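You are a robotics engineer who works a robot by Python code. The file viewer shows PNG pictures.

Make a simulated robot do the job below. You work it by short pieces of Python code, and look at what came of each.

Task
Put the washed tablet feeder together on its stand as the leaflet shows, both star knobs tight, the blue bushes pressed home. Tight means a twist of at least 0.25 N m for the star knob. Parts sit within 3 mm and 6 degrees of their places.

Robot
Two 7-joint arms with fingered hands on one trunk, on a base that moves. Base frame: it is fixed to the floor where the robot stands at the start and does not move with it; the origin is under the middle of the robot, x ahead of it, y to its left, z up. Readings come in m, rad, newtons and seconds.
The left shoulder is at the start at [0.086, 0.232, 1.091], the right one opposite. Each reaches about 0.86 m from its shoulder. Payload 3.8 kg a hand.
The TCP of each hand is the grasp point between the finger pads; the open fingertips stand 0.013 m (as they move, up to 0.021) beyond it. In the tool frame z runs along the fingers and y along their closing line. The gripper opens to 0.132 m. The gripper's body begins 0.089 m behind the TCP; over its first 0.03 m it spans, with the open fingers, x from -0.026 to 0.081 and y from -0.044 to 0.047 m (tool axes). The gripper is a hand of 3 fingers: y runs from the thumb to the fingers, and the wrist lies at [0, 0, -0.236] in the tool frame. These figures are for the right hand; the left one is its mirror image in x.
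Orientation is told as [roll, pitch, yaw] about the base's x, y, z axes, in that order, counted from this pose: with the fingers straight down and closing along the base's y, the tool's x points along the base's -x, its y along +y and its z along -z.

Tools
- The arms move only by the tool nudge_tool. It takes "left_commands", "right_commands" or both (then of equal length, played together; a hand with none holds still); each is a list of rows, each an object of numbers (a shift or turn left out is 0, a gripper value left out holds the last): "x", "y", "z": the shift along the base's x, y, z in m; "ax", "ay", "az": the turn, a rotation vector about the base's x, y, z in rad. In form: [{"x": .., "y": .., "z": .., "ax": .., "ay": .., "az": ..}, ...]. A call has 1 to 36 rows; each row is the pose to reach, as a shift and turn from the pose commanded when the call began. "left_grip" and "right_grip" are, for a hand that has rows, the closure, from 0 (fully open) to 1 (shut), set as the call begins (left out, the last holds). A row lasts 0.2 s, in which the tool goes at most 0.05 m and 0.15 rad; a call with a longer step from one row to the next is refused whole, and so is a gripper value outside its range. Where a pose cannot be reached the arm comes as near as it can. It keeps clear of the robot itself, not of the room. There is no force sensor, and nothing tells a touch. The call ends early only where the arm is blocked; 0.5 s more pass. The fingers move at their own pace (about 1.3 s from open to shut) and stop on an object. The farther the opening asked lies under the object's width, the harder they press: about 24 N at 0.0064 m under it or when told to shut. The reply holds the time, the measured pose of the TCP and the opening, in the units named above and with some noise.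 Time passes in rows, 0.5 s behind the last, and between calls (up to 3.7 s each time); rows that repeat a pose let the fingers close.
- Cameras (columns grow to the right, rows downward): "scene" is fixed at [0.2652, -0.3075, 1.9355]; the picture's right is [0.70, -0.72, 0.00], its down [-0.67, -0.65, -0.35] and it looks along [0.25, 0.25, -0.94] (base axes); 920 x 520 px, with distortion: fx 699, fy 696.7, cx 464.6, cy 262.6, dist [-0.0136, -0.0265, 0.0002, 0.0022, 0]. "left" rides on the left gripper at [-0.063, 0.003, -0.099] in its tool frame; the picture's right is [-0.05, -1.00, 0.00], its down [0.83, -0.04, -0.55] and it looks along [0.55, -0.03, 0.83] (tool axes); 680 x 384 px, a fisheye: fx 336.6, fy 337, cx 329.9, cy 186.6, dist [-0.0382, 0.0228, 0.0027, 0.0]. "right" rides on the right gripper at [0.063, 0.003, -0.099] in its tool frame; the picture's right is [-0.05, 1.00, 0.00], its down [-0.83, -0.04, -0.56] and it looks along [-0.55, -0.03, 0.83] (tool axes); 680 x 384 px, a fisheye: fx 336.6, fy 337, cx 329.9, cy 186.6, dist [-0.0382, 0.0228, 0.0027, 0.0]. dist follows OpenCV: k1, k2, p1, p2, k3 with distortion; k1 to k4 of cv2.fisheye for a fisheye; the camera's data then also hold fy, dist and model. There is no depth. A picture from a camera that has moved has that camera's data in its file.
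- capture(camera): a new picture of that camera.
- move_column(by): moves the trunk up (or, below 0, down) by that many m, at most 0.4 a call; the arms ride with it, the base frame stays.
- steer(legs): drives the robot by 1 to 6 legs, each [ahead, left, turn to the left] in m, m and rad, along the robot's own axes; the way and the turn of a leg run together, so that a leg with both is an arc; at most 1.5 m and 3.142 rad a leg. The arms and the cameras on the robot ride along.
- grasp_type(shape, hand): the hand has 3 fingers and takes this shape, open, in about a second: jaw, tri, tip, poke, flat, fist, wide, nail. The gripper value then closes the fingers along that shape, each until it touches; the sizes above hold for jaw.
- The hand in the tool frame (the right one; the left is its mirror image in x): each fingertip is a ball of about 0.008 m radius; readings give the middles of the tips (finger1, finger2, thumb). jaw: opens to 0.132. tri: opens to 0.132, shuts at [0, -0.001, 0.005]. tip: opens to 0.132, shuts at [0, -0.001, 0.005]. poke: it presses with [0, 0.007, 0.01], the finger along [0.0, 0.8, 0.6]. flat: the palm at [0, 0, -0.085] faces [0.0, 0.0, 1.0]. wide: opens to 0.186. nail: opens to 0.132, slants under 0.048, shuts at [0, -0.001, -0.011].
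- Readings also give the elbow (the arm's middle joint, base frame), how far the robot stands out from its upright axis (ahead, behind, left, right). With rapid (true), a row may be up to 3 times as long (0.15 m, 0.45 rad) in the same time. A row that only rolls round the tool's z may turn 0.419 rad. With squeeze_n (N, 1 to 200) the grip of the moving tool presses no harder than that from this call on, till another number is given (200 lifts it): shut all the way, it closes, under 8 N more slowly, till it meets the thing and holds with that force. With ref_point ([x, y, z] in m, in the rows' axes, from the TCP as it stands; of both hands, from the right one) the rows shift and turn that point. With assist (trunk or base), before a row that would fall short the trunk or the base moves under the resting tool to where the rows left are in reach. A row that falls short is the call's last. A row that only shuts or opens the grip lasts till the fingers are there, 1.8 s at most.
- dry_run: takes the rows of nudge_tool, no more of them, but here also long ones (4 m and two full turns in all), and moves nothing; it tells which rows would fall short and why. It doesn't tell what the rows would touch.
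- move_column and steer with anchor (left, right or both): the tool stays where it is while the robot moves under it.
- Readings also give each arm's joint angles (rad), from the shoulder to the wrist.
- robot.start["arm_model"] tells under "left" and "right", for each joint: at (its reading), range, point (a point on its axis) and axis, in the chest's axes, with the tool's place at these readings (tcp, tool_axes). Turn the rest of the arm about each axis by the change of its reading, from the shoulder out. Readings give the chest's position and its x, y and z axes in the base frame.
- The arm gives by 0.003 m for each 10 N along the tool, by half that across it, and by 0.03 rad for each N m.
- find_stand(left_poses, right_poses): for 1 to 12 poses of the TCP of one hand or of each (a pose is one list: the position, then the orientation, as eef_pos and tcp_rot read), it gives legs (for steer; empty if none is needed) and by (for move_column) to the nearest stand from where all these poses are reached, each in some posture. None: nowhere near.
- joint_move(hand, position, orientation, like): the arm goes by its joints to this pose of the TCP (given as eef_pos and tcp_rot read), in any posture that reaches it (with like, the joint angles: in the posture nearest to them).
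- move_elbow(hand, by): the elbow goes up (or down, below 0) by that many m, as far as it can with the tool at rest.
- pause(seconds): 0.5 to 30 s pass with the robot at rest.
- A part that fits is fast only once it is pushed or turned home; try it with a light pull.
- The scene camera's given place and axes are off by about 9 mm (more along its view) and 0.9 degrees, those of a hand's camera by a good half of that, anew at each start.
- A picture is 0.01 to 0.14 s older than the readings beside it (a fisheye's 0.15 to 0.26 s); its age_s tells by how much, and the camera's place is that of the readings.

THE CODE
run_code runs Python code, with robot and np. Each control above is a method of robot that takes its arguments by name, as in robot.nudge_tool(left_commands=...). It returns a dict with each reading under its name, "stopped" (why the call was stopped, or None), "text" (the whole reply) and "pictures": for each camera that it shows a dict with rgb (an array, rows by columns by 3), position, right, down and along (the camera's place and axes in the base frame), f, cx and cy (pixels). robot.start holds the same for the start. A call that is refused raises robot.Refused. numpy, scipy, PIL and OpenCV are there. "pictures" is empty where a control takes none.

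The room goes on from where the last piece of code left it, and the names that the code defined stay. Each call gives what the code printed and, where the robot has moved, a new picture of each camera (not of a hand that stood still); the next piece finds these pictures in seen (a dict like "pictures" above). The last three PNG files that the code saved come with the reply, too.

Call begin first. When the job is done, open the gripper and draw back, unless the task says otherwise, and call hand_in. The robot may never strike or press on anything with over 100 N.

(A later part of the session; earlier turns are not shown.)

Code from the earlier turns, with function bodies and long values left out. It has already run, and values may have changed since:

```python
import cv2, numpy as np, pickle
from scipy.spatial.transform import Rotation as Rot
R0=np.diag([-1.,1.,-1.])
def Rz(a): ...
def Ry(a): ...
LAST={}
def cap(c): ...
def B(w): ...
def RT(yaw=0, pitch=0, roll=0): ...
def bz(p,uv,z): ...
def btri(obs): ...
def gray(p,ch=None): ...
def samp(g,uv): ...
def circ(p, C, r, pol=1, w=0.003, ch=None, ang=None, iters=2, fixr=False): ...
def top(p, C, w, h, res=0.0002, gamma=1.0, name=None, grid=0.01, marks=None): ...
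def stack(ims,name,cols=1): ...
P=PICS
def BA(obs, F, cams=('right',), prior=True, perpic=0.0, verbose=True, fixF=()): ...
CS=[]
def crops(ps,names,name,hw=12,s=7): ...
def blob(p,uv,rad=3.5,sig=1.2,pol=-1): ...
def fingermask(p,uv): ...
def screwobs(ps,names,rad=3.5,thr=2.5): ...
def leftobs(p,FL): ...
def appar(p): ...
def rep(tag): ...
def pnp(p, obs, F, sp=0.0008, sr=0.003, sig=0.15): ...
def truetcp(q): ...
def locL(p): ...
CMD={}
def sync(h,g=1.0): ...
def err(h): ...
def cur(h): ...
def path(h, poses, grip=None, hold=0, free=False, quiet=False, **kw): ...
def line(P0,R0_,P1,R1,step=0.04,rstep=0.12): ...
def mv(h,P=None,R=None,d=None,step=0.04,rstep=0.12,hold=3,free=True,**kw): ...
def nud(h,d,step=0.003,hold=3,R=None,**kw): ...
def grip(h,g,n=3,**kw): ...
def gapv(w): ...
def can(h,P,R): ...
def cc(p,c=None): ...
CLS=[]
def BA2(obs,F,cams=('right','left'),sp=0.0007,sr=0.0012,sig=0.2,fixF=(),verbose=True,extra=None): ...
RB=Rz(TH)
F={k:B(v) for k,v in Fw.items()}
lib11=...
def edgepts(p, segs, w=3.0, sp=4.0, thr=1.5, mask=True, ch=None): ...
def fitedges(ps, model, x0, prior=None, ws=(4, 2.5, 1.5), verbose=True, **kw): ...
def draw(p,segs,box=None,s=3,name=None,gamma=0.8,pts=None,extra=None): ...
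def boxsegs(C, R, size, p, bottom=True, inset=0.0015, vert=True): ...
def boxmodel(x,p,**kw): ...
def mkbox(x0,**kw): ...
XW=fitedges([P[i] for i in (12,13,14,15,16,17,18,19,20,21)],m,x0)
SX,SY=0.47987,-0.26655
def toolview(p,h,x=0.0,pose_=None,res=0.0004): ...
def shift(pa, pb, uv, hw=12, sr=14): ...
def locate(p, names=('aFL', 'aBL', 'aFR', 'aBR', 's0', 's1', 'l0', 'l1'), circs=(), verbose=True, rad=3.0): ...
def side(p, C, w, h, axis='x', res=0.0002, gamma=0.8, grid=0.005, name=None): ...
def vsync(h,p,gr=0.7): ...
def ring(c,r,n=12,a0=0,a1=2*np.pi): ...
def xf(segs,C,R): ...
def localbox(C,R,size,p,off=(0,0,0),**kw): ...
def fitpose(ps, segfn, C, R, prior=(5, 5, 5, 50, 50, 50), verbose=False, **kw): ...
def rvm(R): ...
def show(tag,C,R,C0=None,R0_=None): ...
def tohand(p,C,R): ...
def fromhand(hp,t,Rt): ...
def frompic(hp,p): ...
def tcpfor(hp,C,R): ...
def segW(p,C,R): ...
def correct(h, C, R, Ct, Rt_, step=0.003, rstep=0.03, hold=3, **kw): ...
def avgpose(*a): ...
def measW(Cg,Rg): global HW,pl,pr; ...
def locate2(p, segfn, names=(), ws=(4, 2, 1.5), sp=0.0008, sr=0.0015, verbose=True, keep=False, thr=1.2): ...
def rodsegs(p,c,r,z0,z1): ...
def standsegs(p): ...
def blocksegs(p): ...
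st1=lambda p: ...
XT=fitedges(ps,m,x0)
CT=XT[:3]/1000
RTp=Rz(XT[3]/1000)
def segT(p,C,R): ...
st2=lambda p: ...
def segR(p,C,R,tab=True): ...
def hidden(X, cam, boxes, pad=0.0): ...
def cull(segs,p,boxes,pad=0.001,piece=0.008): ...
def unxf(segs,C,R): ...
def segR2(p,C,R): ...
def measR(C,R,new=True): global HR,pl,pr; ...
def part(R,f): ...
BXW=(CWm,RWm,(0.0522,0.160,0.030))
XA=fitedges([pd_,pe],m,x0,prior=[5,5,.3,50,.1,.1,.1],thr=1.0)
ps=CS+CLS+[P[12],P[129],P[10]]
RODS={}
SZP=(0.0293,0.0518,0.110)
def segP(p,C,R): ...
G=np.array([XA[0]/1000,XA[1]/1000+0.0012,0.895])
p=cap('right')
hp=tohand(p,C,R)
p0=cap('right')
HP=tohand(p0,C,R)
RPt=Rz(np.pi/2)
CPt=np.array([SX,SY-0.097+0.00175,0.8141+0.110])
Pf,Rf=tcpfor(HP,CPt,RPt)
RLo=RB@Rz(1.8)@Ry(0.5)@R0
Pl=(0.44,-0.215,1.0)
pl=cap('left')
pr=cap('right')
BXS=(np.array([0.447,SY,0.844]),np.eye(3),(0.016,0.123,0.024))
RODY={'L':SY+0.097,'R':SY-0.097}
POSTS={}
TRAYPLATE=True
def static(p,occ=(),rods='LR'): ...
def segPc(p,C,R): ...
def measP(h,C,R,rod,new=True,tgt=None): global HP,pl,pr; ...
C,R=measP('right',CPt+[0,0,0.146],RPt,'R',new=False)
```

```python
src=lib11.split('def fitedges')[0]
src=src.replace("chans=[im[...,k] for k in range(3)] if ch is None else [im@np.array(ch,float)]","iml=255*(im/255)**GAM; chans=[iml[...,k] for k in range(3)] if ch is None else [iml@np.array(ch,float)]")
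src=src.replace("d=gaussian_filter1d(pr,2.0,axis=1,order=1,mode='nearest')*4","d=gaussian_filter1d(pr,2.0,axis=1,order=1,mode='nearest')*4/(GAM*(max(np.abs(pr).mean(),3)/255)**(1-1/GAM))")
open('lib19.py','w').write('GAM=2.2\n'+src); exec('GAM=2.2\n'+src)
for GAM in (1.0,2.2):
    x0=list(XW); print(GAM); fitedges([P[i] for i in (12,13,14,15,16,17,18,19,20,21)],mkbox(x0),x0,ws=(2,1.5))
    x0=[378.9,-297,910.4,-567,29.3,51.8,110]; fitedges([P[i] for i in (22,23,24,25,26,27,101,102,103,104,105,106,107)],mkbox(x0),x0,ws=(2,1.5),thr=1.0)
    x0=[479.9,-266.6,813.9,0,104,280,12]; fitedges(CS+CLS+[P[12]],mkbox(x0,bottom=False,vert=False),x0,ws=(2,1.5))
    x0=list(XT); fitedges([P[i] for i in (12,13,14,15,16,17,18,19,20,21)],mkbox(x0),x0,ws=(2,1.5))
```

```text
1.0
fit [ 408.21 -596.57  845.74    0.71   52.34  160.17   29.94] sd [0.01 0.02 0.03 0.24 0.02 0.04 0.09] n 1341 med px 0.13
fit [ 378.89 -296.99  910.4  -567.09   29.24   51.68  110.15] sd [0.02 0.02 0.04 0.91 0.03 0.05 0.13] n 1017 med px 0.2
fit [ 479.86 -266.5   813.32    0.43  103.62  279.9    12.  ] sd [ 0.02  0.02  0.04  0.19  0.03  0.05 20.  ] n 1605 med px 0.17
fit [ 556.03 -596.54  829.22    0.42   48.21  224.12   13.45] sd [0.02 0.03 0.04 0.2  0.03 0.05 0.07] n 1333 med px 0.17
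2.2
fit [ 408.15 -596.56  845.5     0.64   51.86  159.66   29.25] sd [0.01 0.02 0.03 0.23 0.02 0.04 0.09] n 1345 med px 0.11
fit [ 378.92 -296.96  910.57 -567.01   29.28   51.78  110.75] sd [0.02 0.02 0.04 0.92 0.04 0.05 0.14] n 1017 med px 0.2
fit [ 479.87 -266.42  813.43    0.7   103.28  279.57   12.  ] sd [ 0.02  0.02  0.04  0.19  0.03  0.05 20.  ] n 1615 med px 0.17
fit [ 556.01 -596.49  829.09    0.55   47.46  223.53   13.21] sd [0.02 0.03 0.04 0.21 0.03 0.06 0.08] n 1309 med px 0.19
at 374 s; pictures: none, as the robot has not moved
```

```python
GAM=1.4; SZP=(0.0294,0.0519,0.110)
def rep(tag,C,R,rod):
    bt=C+R@np.array([-0.00175,0,0]); bb=C+R@np.array([-0.00175,0,-0.110]); o=np.array([SX,RODY[rod],0])
    print(tag,'bore top',((bt-o)*1000).round(2),'bottom',((bb-o)*1000).round(2),'rot',rvm(R@(Rz(np.pi/2) if rod=='R' else Rz(-np.pi/2)).T))
C,R=measP('right',C,R,'R',new=False)
Cr,Rr=fitpose([pr],segPc,C,R,verbose=True,thr=1.0); rep('right only',Cr,Rr,'R'); Er=fitedges.E[0]
Cl,Rl=fitpose([pl],segPc,C,R,verbose=True,thr=1.0,prior=(5,0.5,5,5,50,5)); rep('left only',Cl,Rl,'R'); El=fitedges.E[0]
stack([draw(pr,xf(segPc(pr,Cr,Rr),Cr,Rr),box=(260,20,410,280),s=4,pts=Er),draw(pl,xf(segPc(pl,Cl,Rl),Cl,Rl)+static(pl),box=(250,110,400,370),s=4,pts=El)],'a.png',cols=2)
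```

```text
loc 197 n 184 2 [-0.2  0.2 -0.   0.  -0.  -0.4] med px 0.14
loc 198 n 412 2 [ 0.7 -0.6 -1.5  0.3 -0.8  0.8] med px 0.13
fit [-0.   -0.    0.   -0.    0.   -0.01] sd [0.05 0.02 0.06 0.93 0.81 1.4 ] n 249 med px 0.34
bore top [  -0.73    0.34 1071.51] bottom [ -1.07  -0.5  961.51] rot [-7.7  3.1 -2.8] in hand [  0.93   0.13 -15.23]
fit [ 0.91 -0.05 -0.77  7.92  1.34  1.42] sd [0.05 0.03 0.08 1.02 0.69 1.62] n 147 med px 0.23
right only bore top [   0.18    0.29 1070.73] bottom [ -0.31   0.32 960.73] rot [ 0.2  4.4 -1.4]
fit [-0.5   0.12  1.91  0.8  -4.6   0.83] sd [0.1  0.35 0.11 3.74 1.57 2.95] n 110 med px 0.24
left only bore top [  -1.23    0.47 1073.41] bottom [ -1.06  -0.29 963.42] rot [-6.9 -1.5 -2. ]
at 374 s; pictures: a.png
```

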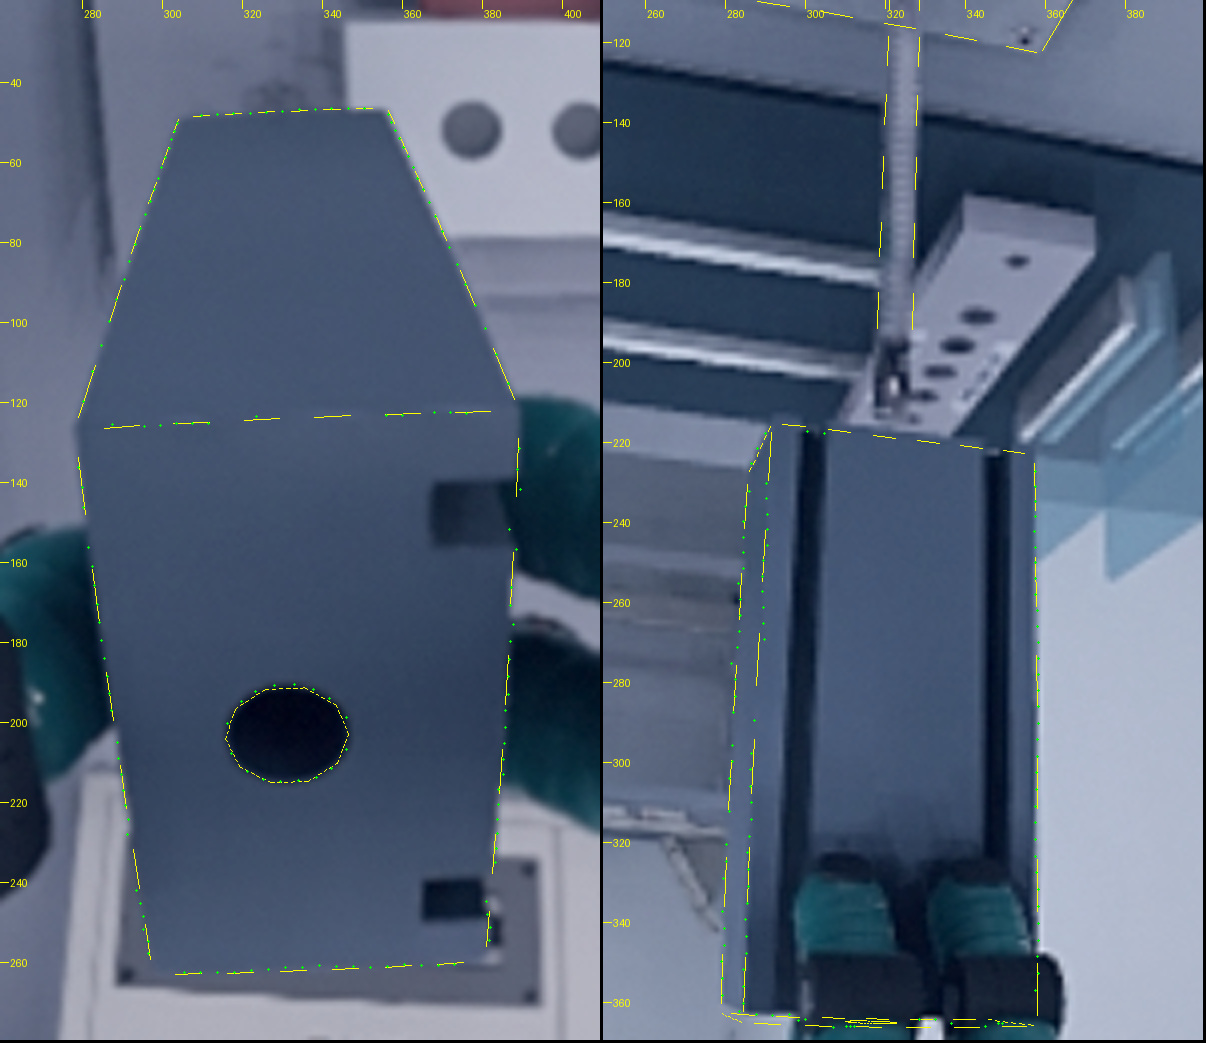

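```python
def inhand(pa,pb,pts): return [shift(pa,pb,uv,hw=hw,sr=8) for uv,hw in pts]
pref=pr
nud('right',(0.8,-0.2,-6),step=0.002); pl=cap('left'); pr=cap('right')
def sepP(h,rod):
    global HP
    own,oth=(pr,pl) if h=='right' else (pl,pr)
    C,R=frompic(HP,own)
    for q in (pl,pr): locate2(q,lambda p:static(p,[(C,R,SZP)]),names=('aFL','aBL','aFR','aBR','l0','l1','s0'),verbose=False)
    C,R=frompic(HP,own)
    Cr,Rr=fitpose([own],segPc,C,R,thr=1.0); rep('own  ',Cr,Rr,rod); HP=tohand(own,Cr,Rr); print('      in hand',(HP[0]*1000).round(2))
    Cl,Rl=fitpose([oth],segPc,Cr,Rr,thr=1.0,prior=(5,0.5,5,5,50,5)); rep('other',Cl,Rl,rod)
    return Cr,Rr,Cl,Rl
_=sepP('right','R')
```

```text
right cmd [ 481.2 -361.5 1049. ] err [ 1.5 -0.9 -0.8] [-3.  1.  2.] gap 0.0256 t 375.7
own   bore top [   1.76   -0.17 1064.06] bottom [  1.41  -0.21 954.06] rot [-0.4  3.2 -1.2]
      in hand [  0.08   0.06 -14.55]
other bore top [   0.07    1.34 1065.54] bottom [  0.73  -0.79 955.56] rot [-19.3  -6.   -4.9]
at 376 s; pictures: scene, right
```

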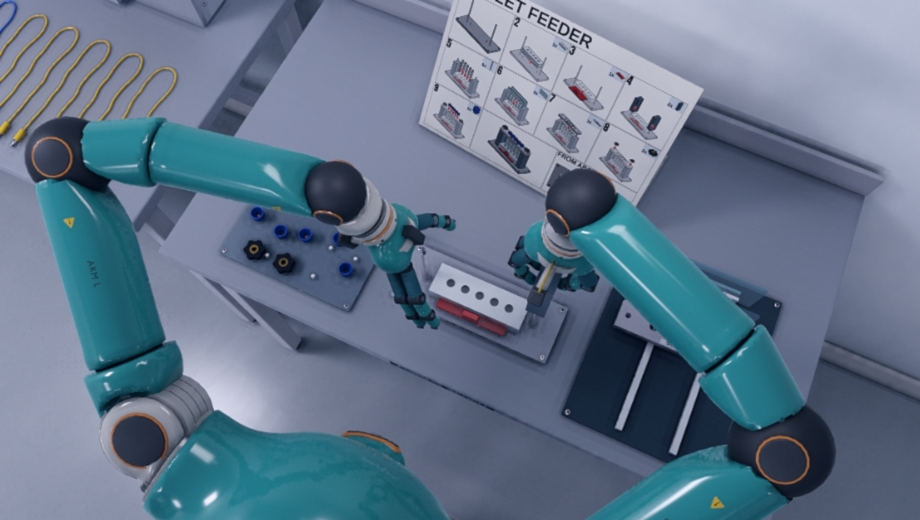

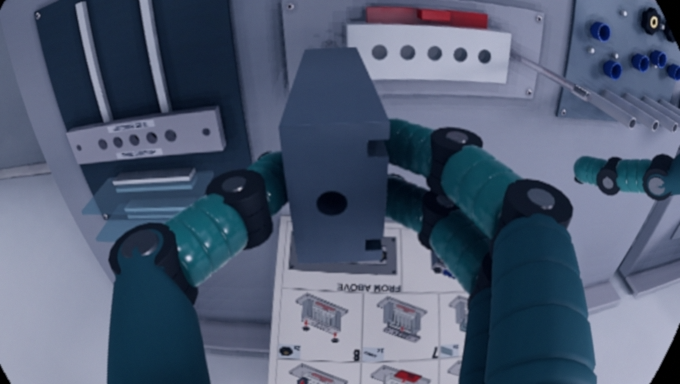

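```python
def bb(C,R,rod): return ((C+R@np.array([-0.00175,0,-0.110]))-np.array([SX,RODY[rod],0]))*1000
def both(): 
    global pl,pr
    pl=cap('left'); pr=cap('right')
e=np.array([1.0,-0.2])
for i in range(4):
    nud('right',(-e[0]*0.7,-e[1]*0.7,0)); both(); Cr,Rr,Cl,Rl=sepP('right','R')
    a,b=bb(Cr,Rr,'R'),bb(Cl,Rl,'R'); e=np.array([0.35*a[0]+0.65*b[0],a[1]]); print('e',e)
    if np.linalg.norm(e)<0.45: break
pref=pr
nud('right',(0,0,-6),step=0.001); both(); Cr,Rr,Cl,Rl=sepP('right','R'); print(inhand(pref,pr,[((331,203),18),((305,50),7)]))
```

```text
right cmd [ 480.5 -361.3 1049. ] err [ 2.2 -1.  -0.7] [-3.  1.  0.] gap 0.0256 t 376.6
own   bore top [   1.83   -0.23 1064.11] bottom [  1.47  -0.26 954.11] rot [-0.3  3.3 -2.5]
      in hand [  0.06   0.04 -14.48]
other bore top [   0.32    0.48 1065.76] bottom [  0.7   -0.11 955.76] rot [-5.3 -3.5 -5.3]
e [ 0.9675 -0.2613]
right cmd [ 479.9 -361.1 1049. ] err [ 1.7 -0.6 -0.2] [-3.  1.  0.] gap 0.0256 t 377.5
own   bore top [   0.57    0.21 1064.65] bottom [  0.16   0.18 954.65] rot [-0.3  3.7 -2.3]
      in hand [  0.09   0.05 -14.58]
other bore top [  -0.75    0.54 1065.64] bottom [ -0.59   0.4  955.64] rot [-1.3 -1.4 -2.3]
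e [-0.3256  0.1815]
right cmd [ 479.9 -361.1 1043. ] err [ 1.   0.1 -0.9] [-3.  1.  0.] gap 0.0256 t 379.4
own   bore top [   0.04   -0.04 1058.39] bottom [ -0.22  -0.06 948.39] rot [-0.2  2.4 -2.4]
      in hand [  0.09   0.04 -14.52]
other bore top [  -1.17   -0.49 1058.85] bottom [ -0.69  -0.95 948.85] rot [-4.2 -4.3 -4.5]
[array([-0.04, -0.02,  1.  ]), array([0.09, 0.29, 0.99])]
at 379 s; pictures: scene, right
```

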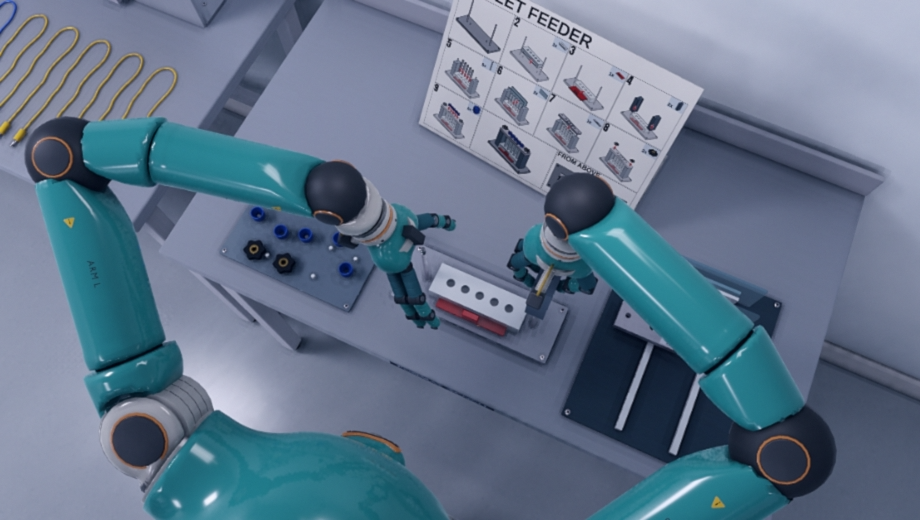

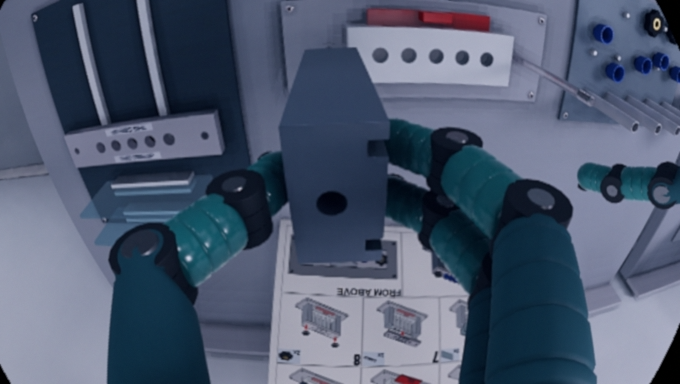

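```python
for dz,stp in [(-10,0.002),(-40,0.004),(-48,0.004)]:
    z0=bb(Cr,Rr,'R')[2]
    nud('right',(0,0,dz),step=stp); both(); Cr,Rr,Cl,Rl=sepP('right','R'); print(inhand(pref,pr,[((331,203),18),((305,50),7)]))
    if abs(bb(Cr,Rr,'R')[2]-z0-dz)>2.5: print('blocked?'); break
```

```text
right cmd [ 479.9 -361.1 1033. ] err [0.6 0.1 0.8] [-3.  1.  0.] gap 0.0256 t 381.1
own   bore top [   0.47   -0.11 1048.01] bottom [  0.28  -0.05 938.01] rot [ 0.5  1.7 -2. ]
      in hand [  0.12   0.05 -14.57]
other bore top [  -0.43   -0.24 1048.9 ] bottom [ -0.17   0.24 938.9 ] rot [ 4.3 -2.3 -3.1]
[array([-0.03,  0.  ,  1.  ]), array([0.11, 0.26, 0.99])]
right cmd [ 479.9 -361.1  993. ] err [ 1.6  0.3 -0. ] [-3.  1.  0.] gap 0.0256 t 383.8
own   bore top [   0.52    0.2  1007.99] bottom [  0.7    0.25 897.99] rot [ 0.4 -1.7 -0.5]
      in hand [  0.42   0.04 -14.61]
other bore top [  -0.36   -0.1  1008.95] bottom [ -0.13   0.22 898.95] rot [ 2.9 -2.1  0.4]
[array([-0.14,  0.04,  1.  ]), array([0.14, 0.37, 0.99])]
right cmd [ 479.9 -361.1  945. ] err [ 1.2 -0.3  0.1] [-3.  1.  0.] gap 0.0252 t 386.9
own   bore top [ -0.17  -0.79 960.29] bottom [  0.12   0.47 850.29] rot [11.5 -2.6 -3.2]
      in hand [  0.3   -0.57 -14.33]
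other bore top [ -0.6   -0.92 960.82] bottom [ -0.26  -0.19 850.82] rot [ 6.7 -3.1 -2.5]
[array([-2.4 , -0.42,  0.98]), array([0.96, 0.37, 0.98])]
at 387 s; pictures: scene, right
```

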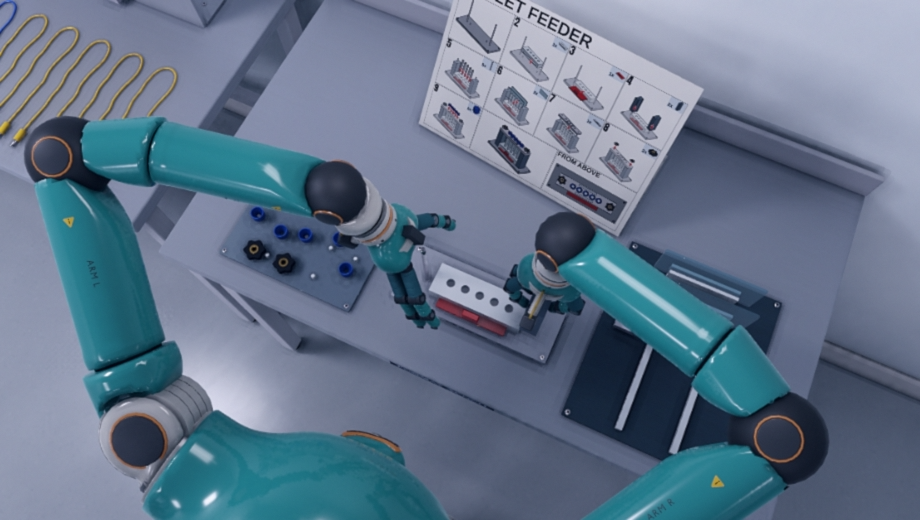

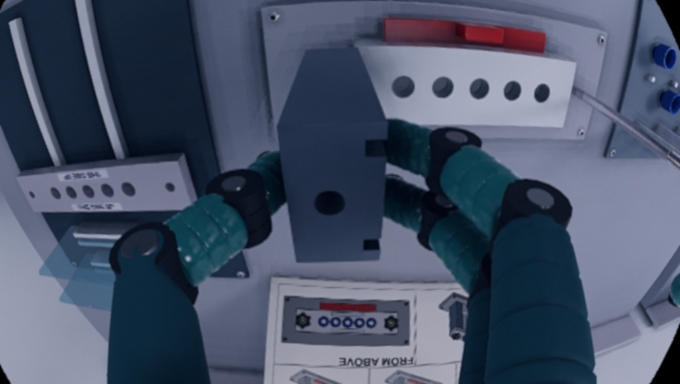

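```python
Ct=np.array([SX,RODY['R']+0.00175-0.0002,Cr[2]-0.002])
correct('right',Cr,Rr,Ct,RPt); both(); Cr,Rr,Cl,Rl=sepP('right','R'); pref=pr
z0=bb(Cr,Rr,'R')[2]
nud('right',(0,0,-8),step=0.001); both(); Cr,Rr,Cl,Rl=sepP('right','R'); print(inhand(pref,pr,[((329,203),18),((305,50),7)]))
```

```text
right cmd [ 480.  -360.7  943. ] err [ 1.9 -0.6  0.8] [-1.  2. -3.] gap 0.0249 t 387.8
own   bore top [  0.39  -0.61 958.52] bottom [  0.17  -0.33 848.52] rot [ 2.5  1.9 -3.4]
      in hand [  0.27  -0.61 -14.3 ]
other bore top [ -0.37  -0.83 959.42] bottom [ -0.22  -0.48 849.42] rot [ 3.2 -1.4 -1.3]
right cmd [ 480.  -360.7  935. ] err [ 1.3 -1.2  1. ] [-1.  2. -3.] gap 0.0248 t 390.1
own   bore top [  0.79  -0.65 949.72] bottom [  0.72  -0.49 839.72] rot [ 1.5  0.7 -3.3]
      in hand [  0.36  -0.5  -14.23]
other bore top [ -0.05  -0.52 951.63] bottom [  0.53  -1.67 841.64] rot [-10.4  -5.3  -8.4]
[array([-8.  , -8.  ,  0.24]), array([-0.07,  0.02,  0.99])]
at 390 s; pictures: scene, right
```

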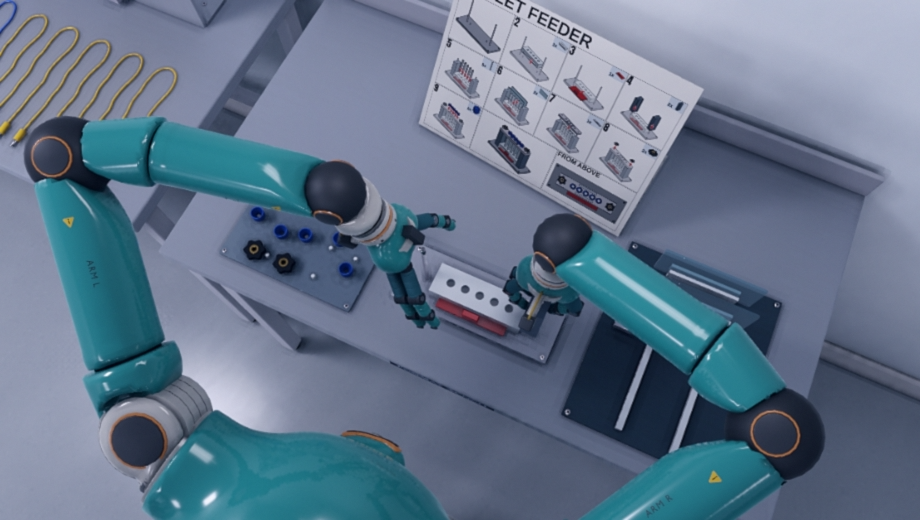

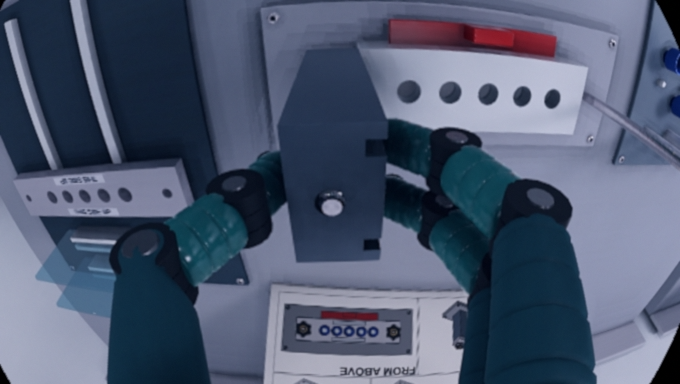

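```python
nud('right',(-0.3,0.3,-23),step=0.003); both(); Cr,Rr,Cl,Rl=sepP('right','R')
nud('right',(0,0,-4),step=0.001); both(); Cr,Rr,Cl,Rl=sepP('right','R')
```

```text
right cmd [ 479.7 -360.4  912. ] err [1.  1.2 0.4] [-2.  2. -3.] gap 0.0248 t 392.4
own   bore top [  0.08  -0.17 926.5 ] bottom [  0.04   0.14 816.5 ] rot [ 2.9  0.4 -3.9]
      in hand [  0.33  -0.67 -14.01]
other bore top [ -0.62  -0.74 927.31] bottom [ -0.02  -0.23 817.31] rot [ 4.7 -5.5 -4.4]
right cmd [ 479.7 -360.4  908. ] err [0.9 0.5 0.8] [-2.  2. -3.] gap 0.0248 t 393.9
own   bore top [  0.86   0.29 924.01] bottom [  0.27   0.22 814.01] rot [-0.6  5.3 -5. ]
      in hand [  0.05  -0.62 -14.28]
other bore top [ -0.     0.09 924.64] bottom [  0.35  -0.79 814.65] rot [-8.1 -3.2 -6. ]
at 394 s; pictures: scene, right
```

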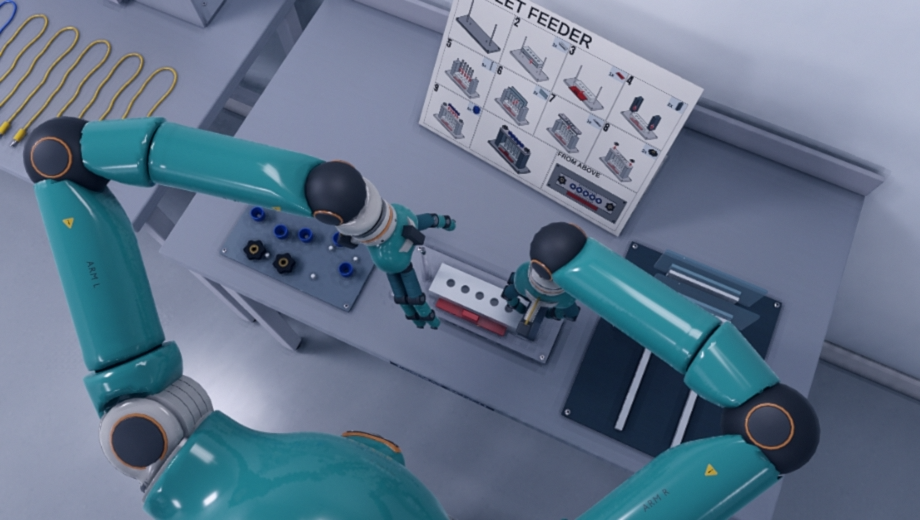

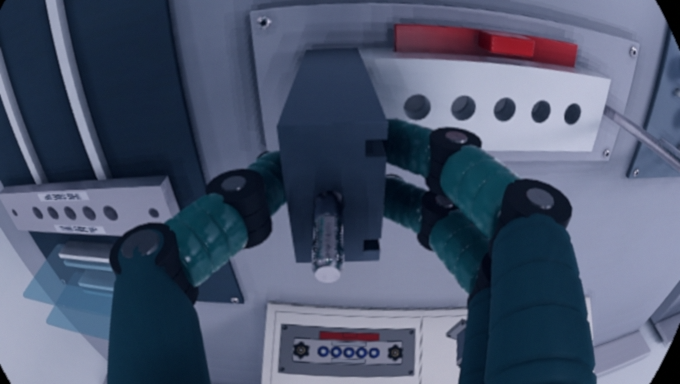

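```python
nud('right',(0,0,0.8)); grip('right',gapv(0.034),n=3); grip('right',gapv(0.06),n=3)
mv('right',(None,None,0.99),step=0.012); pa=cap('right')
mv('right',(None,None,1.04),step=0.03); pl=cap('left')
CPR=np.array([SX,RODY['R']+0.00175,0.9242]); 
for q in (pa,pl): locate2(q,lambda p:static(p,[(CPR,RPt,SZP)]),names=('aFL','aBL','aFR','aBR','l0','l1','s0'))
C,R=fitpose([pa,pl],segPc,CPR,RPt,verbose=True,thr=1.0,prior=(2,2,2,1,1,50)); rep('post R',C,R,'R')
POSTS['R']=(np.r_[C[:2],0.9242],Rz(Rot.from_matrix(R).as_rotvec()[2]))
mv('right',(0.44,-0.50,1.05))
mv('left',(0.44,-0.1,1.05),RT(0.9))
mv('left',(0.50,0.20,1.03),RT(0.255),grip=gapv(0.06)); pa=cap('left')
mv('left',(0.511,0.236,0.95),step=0.025); pb=cap('left')
def lefttray(p):
    s=[]
    for n in ['u0','u1','u2','u3','u4']:
        if n not in GONE: s+=ring(F[n],0.0047,8)
    return s
GONE=set()
for q in (pa,pb): locate(q,names=('l0','l1','l2','l3'),circs=[('u3',.0047),('u4',.0047),('u2',.0047)])
CB=np.array([0.5111,0.2360,0.9104]); RBp=Rz(-1.316)
CB,RBp=fitpose([pa,pb],segP,CB,RBp,verbose=True,thr=1.0,prior=(3,3,0.3,1,1,50)); show('post B',CB,RBp)
draw(pb,xf(segP(pb,CB,RBp),CB,RBp),box=(180,0,500,300),s=3,name='a.png'); vsync('left',pb)
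```

```text
right cmd [ 479.7 -360.4  908.8] err [0.5 1.2 0.2] [-2.  2. -3.] gap 0.0248 t 394.8
right cmd [ 479.7 -360.4  908.8] err [ 0.2  1.1 -0. ] [-2.  2. -3.] gap 0.0332 t 396.2
right cmd [ 479.7 -360.4  908.8] err [0.2 1.1 0.1] [-2.  2. -3.] gap 0.0591 t 397.4
right cmd [ 479.7 -360.7  990.3] err [ 0.  -1.3  1.6] [-2.  2. -3.] gap 0.0591 t 399.5
right cmd [ 479.7 -361.1 1040.3] err [-0.  -1.9  1.7] [-1.  2. -2.] gap 0.0592 t 400.6
loc 221 n 464 5 [-0.1 -0.1 -1.1 -0.5  0.5  0.4] med px 0.15
loc 222 n 127 3 [-0.1  0.2  0.2 -0.2  0.1 -0.3] med px 0.11
fit [-0.7   0.06  0.45  0.37 -1.15 -4.24] sd [0.07 0.04 0.09 1.08 1.15 2.18] n 178 med px 0.23
post R bore top [ -0.7    0.06 924.65] bottom [ -0.58   0.1  814.65] rot [ 0.4 -1.2 -4.2]
right cmd [ 440.2 -500.1 1049.6] err [ 1.1 -0.4 -1.8] [-1.  1.  0.] gap 0.0592 t 402.2
left cmd [ 439.9 -100.1 1050.1] err [-0.5 -0.4  0.7] [ 3. -1. -2.] gap 0.1322 t 404.6
left cmd [ 500.2  200.3 1029.9] err [ 0.9  1.7 -0.3] [-0.  0.  3.] gap 0.06 t 406.9
left cmd [510.9 235.8 950.1] err [-0.7 -1.1  0.7] [1. 0. 3.] gap 0.0601 t 408.4
loc 223 ['l1', 'l2', 'l3', 'u3', 'u4', 'u2'] [ 0.   0.3  0.2 -0.6 -1.3  2. ] res 0.09
loc 224 ['l1', 'l2', 'l3', 'u3', 'u4', 'u2'] [-0.4 -0.1  0.9  0.1 -1.4 -0.2] res 0.04
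fit [-0.44  0.13 -1.04  0.2  -2.48 12.55] sd [0.06 0.03 0.15 0.79 1.16 1.98] n 181 med px 0.23
post B [510.66 236.13 909.36] rot [    1.8    -2.  -1303.4]
  vision TCP [511.2 233.9 950.9] cmd off [ 0.3 -1.8  0.7] [1.6 0.4 1.5]
at 408 s; pictures: scene, right, left, a.png
```

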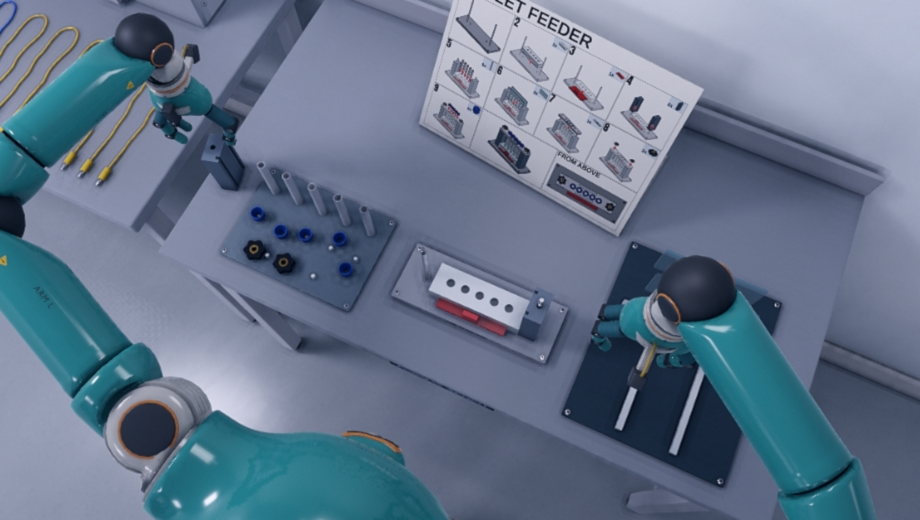

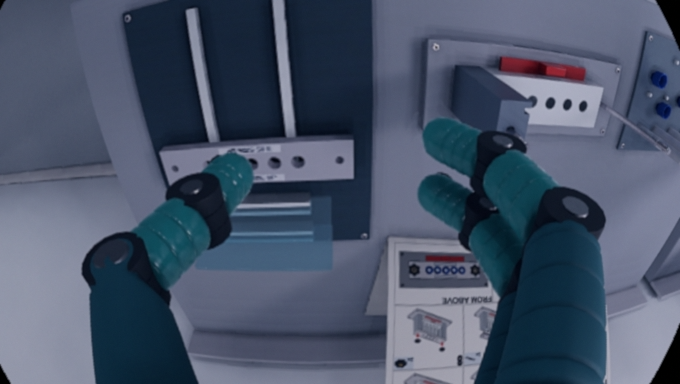

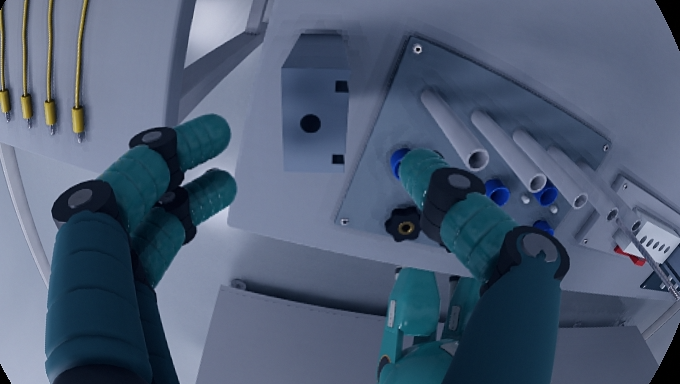

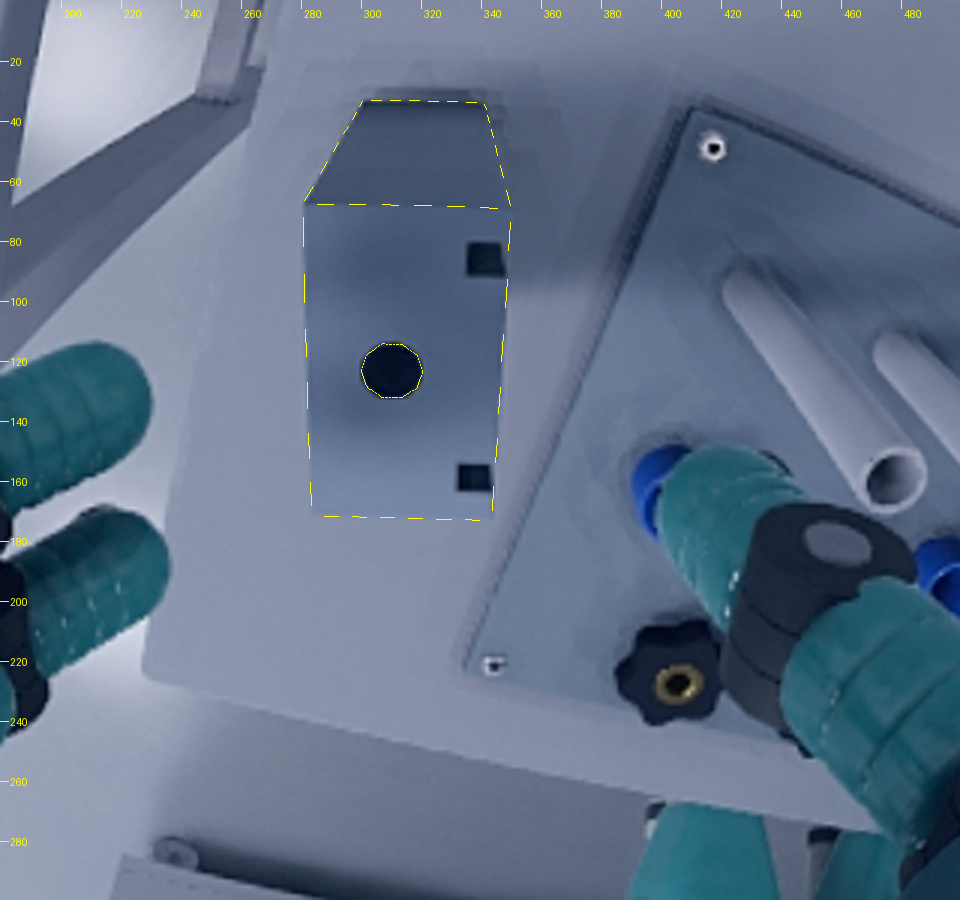

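```python
mv('left',(CB[0],CB[1],0.92),RT(0.267),step=0.012,free=False)
mv('left',(None,None,0.8955),step=0.008,free=False)
p=cap('left'); locate(p,names=('l0','l1','l2','l3'),circs=[('u3',.0047),('u4',.0047),('u2',.0047)])
C,R=fitpose([p],segP,CB,RBp,thr=1.0,verbose=True); hp=tohand(p,C,R); print(hp[0]*1000)
d=RB.T@CMD['left'][1]@np.array([hp[0][0],hp[0][1],0])*1000
if np.linalg.norm(d)>0.7: nud('left',d)
grip('left',gapv(0.036),n=3); grip('left',1.0,n=6,squeeze_n=22); print(LAST['left_fingertips'])
p0=cap('left'); locate(p0,names=('l0','l1','l2','l3'),circs=[('u3',.0047),('u4',.0047),('u2',.0047)])
C,R=fitpose([p0],segP,C,R,verbose=True,thr=1.0); show('gripped',C,R,CB,RBp); HP=tohand(p0,C,R); print(HP[0]*1000)
nud('left',(0,0,20),step=0.005); p1=cap('left')
C,R=fitpose([p1],segP,*frompic(HP,p1),verbose=True,thr=1.0); show('lifted',C,R,CB,RBp); HP=tohand(p1,C,R); print(HP[0]*1000)
```

```text
left cmd [510.7 236.1 920. ] err [ 0.   1.2 -1.4] [2. 1. 0.] gap 0.0601 t 409.7
left cmd [510.7 236.1 895.5] err [ 1.3  2.2 -1. ] [2. 1. 0.] gap 0.0601 t 411.2
loc 225 ['l1', 'l2', 'l3', 'u3'] [-0.1 -1.  -0.1  1.4 -0.1  0.5] res 0.06
fit [-0.02 -0.11  0.25 -0.44 -0.53 -1.62] sd [0.04 0.02 0.07 0.77 0.73 1.53] n 161 med px 0.24
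[  0.2805  -0.5541 -16.2775]
left cmd [510.7 236.1 895.5] err [ 1.3  2.1 -0.8] [ 2. -0.  0.] gap 0.0359 t 413.1
left cmd [510.7 236.1 895.5] err [ 1.3  2.2 -1.3] [2. 1. 0.] gap 0.0256 t 415.1
[[-0.0114, 0.0193, 0.0049], [0.012, 0.0195, 0.0057], [0.0005, -0.0197, 0.0041]]
loc 226 ['l0', 'l1', 'l2', 'l3', 'u3'] [ 0.  -1.1 -0.2  1.6 -0.3  0.6] res 0.06
fit [ -0.42   1.59   0.16 -14.4   -4.38   0.26] sd [0.05 0.02 0.08 0.8  0.74 1.63] n 162 med px 0.25
gripped [-0.44  1.48  0.41] rot [-14.8  -4.9  -1.4]
[  0.4148   1.169  -16.653 ]
left cmd [510.7 236.1 915.5] err [-0.1  1.6 -0.6] [2. 1. 0.] gap 0.0256 t 416.6
fit [-0.01  0.06 -0.13 -1.58  0.67 -0.76] sd [0.05 0.02 0.08 0.74 0.81 1.5 ] n 165 med px 0.26
lifted [-0.77  2.43 21.81] rot [-17.2  -2.8   1.3]
[  0.4128   1.2299 -16.5205]
at 417 s; pictures: scene, left
```

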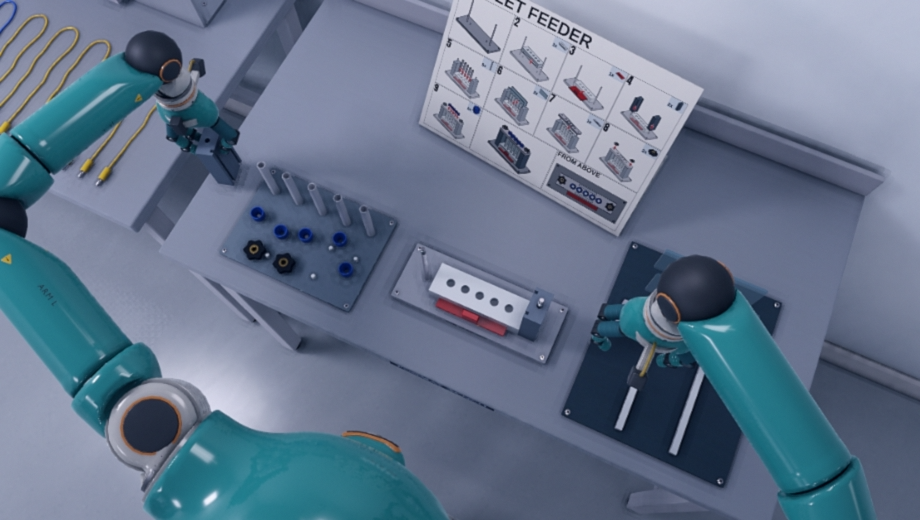

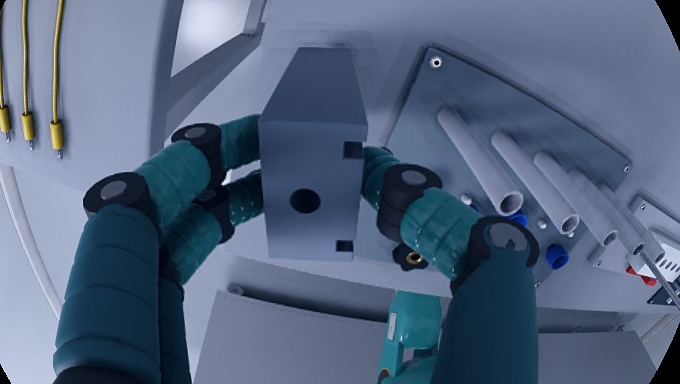

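```python
RPt=Rz(-np.pi/2); CPt=np.array([SX,RODY['L']-0.00175,0.8141+0.110])
Pf,Rf=tcpfor(HP,CPt,RPt); print(Pf)
mv('left',(None,None,1.066),step=0.025)
mv('left',(Pf[0],Pf[1],1.066),Rf,step=0.03)
mv('left',(Pf[0],Pf[1],Pf[2]+0.144),step=0.005)
RRo=RB@Rz(1.38)@Ry(-0.45)@R0; Pr=(0.44,-0.318,1.0)
if can('right',Pr,RRo): mv('right',(0.42,-0.42,1.04),RRo,grip=0); mv('right',Pr,step=0.025)
both(); Cr,Rr,Cl,Rl=sepP('left','L')
stack([draw(pl,xf(segPc(pl,Cr,Rr),Cr,Rr)+static(pl,[(Cr,Rr,SZP)]),box=(200,0,560,384),s=2),draw(pr,xf(segPc(pr,Cl,Rl),Cl,Rl)+static(pr),box=(160,0,520,384),s=2)],'a.png',cols=2)
```

```text
[ 0.4802 -0.1722  0.9076]
left cmd [ 510.6  236.5 1065.8] err [-0.5  1.9 -0.9] [ 2. -0.  0.] gap 0.0256 t 418.7
left cmd [ 480.5 -172.  1066.3] err [1.5 1.2 1.5] [-8.  1.  3.] gap 0.025 t 422.3
left cmd [ 480.  -172.1 1051.5] err [-1.2  0.6 -0.4] [-6.  0.  2.] gap 0.025 t 423.5
right cmd [ 420.  -420.  1039.8] err [-0.1  0.1 -1. ] [-1.  2. -3.] gap 0.1314 t 426.6
right cmd [ 439.9 -318.  1000.1] err [-0.6 -0.2  0.5] [-0.  3. -1.] gap 0.1314 t 428.3
own   bore top [  -0.94   -0.09 1067.46] bottom [ -1.37   0.16 957.46] rot [ 2.3  3.9 -1. ]
      in hand [  0.17   0.52 -16.66]
other bore top [   0.01    0.12 1068.25] bottom [ -0.5    0.88 958.25] rot [ 7.   4.6 -2.9]
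at 428 s; pictures: scene, right, left, a.png
```

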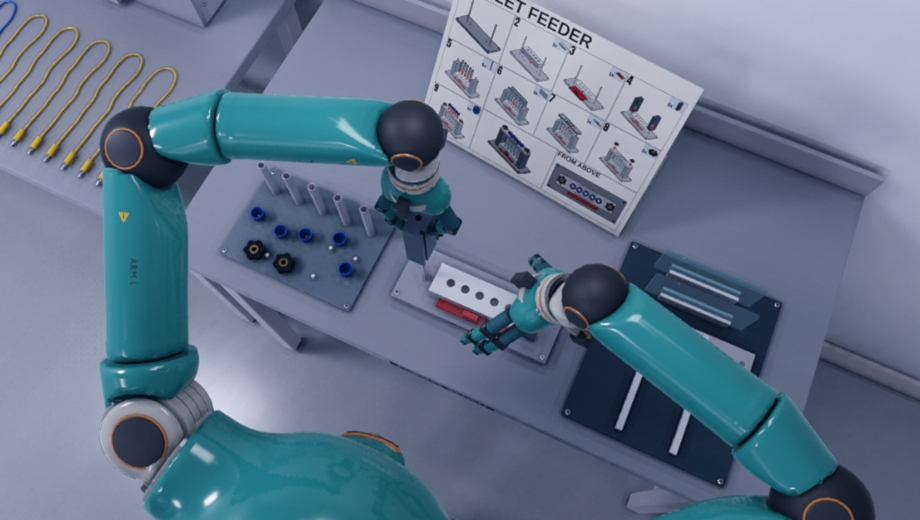

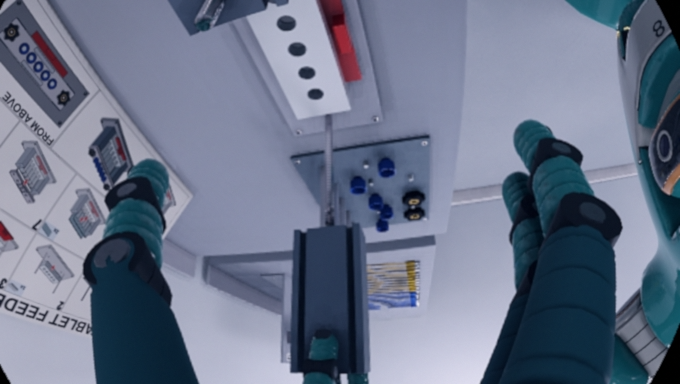

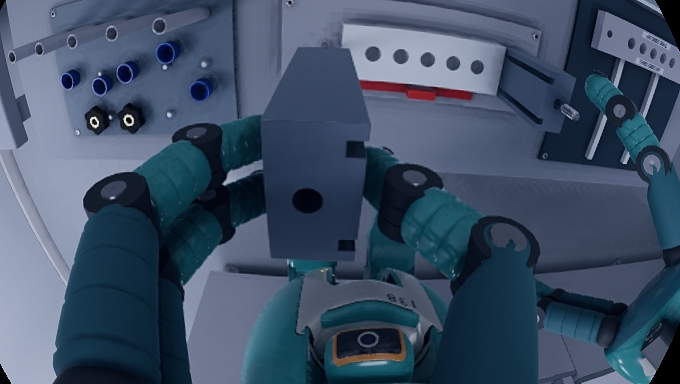

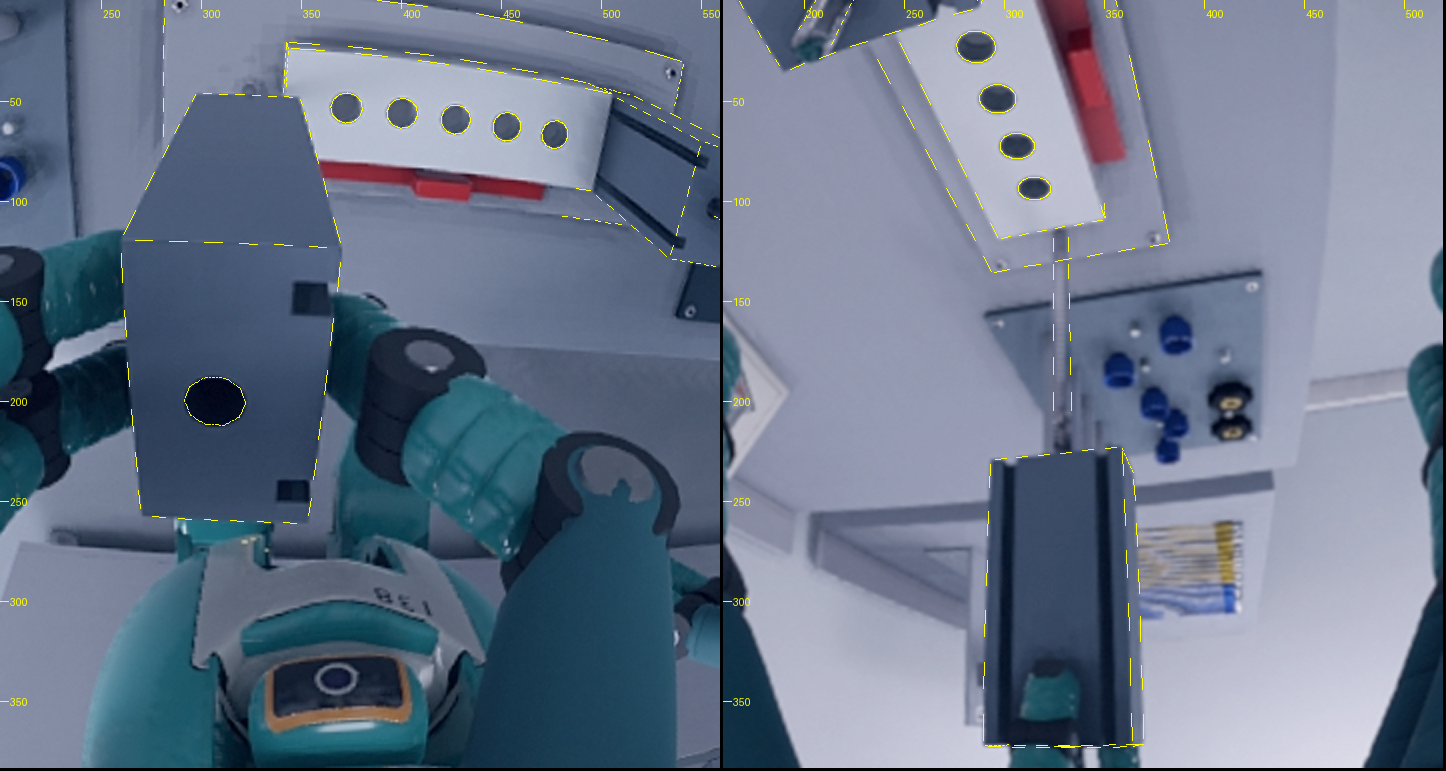

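```python
def ee(rod):
    a,b=bb(Cr,Rr,rod),bb(Cl,Rl,rod); return np.array([0.4*a[0]+0.6*b[0],a[1]])
e=ee('L'); dz=-3
for i in range(5):
    nud('left',(-e[0]*0.7,-e[1]*0.7,dz)); dz=0; both(); Cr,Rr,Cl,Rl=sepP('left','L'); e=ee('L'); print('e',e)
    if np.linalg.norm(e)<0.45: break
pref=pl
if np.linalg.norm(e)<0.6:
    nud('left',(0,0,-6),step=0.001); both(); Cr,Rr,Cl,Rl=sepP('left','L'); print(inhand(pref,pl,[((307,200),18),((299,49),7)]))
```

```text
left cmd [ 480.6 -172.2 1048.5] err [-0.5  1.5 -0.8] [-5.  0.  2.] gap 0.0259 t 429.4
own   bore top [  -0.73   -0.11 1064.4 ] bottom [ -1.12   0.29 954.41] rot [ 3.6  3.5 -0.5]
      in hand [  0.2    0.51 -16.65]
other bore top [   0.45    0.46 1065.12] bottom [ -0.1    1.12 955.12] rot [ 5.9  5.1 -1.1]
e [-0.5091  0.2907]
left cmd [ 481.  -172.4 1048.5] err [-0.8  0.3 -0.5] [-5.  0.  2.] gap 0.0259 t 430.3
own   bore top [   1.17   -0.42 1064.67] bottom [  0.61  -0.11 954.67] rot [ 2.8  5.1 -0.8]
      in hand [  0.16   0.51 -16.57]
other bore top [   1.35   -0.6  1065.78] bottom [  1.04   0.69 955.79] rot [11.7  2.8 -2. ]
e [ 0.8677 -0.1089]
left cmd [ 480.3 -172.3 1048.5] err [-0.9  1.8  0. ] [-5.  0.  2.] gap 0.0259 t 431.2
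own   bore top [  -0.41   -0.42 1064.39] bottom [ -0.74   0.11 954.39] rot [ 4.8  3.  -1.4]
      in hand [  0.19   0.5  -16.62]
other bore top [   0.07    0.39 1065.03] bottom [ -0.17   1.27 955.04] rot [ 8.   2.1 -0.9]
e [-0.3979  0.1131]
left cmd [ 480.3 -172.3 1042.5] err [-0.1  1.2 -0.3] [-5.  0.  2.] gap 0.0259 t 433.1
own   bore top [  -0.27   -0.54 1057.95] bottom [ -0.7   -0.15 947.96] rot [ 3.6  3.9 -1.7]
      in hand [  0.19   0.49 -16.6 ]
other bore top [   0.06    0.26 1058.88] bottom [ -0.28   0.59 948.88] rot [ 2.9  3.1 -1.8]
[array([-0.03, -0.02,  1.  ]), array([-0.01, -0.  ,  1.  ])]
at 433 s; pictures: scene, left
```

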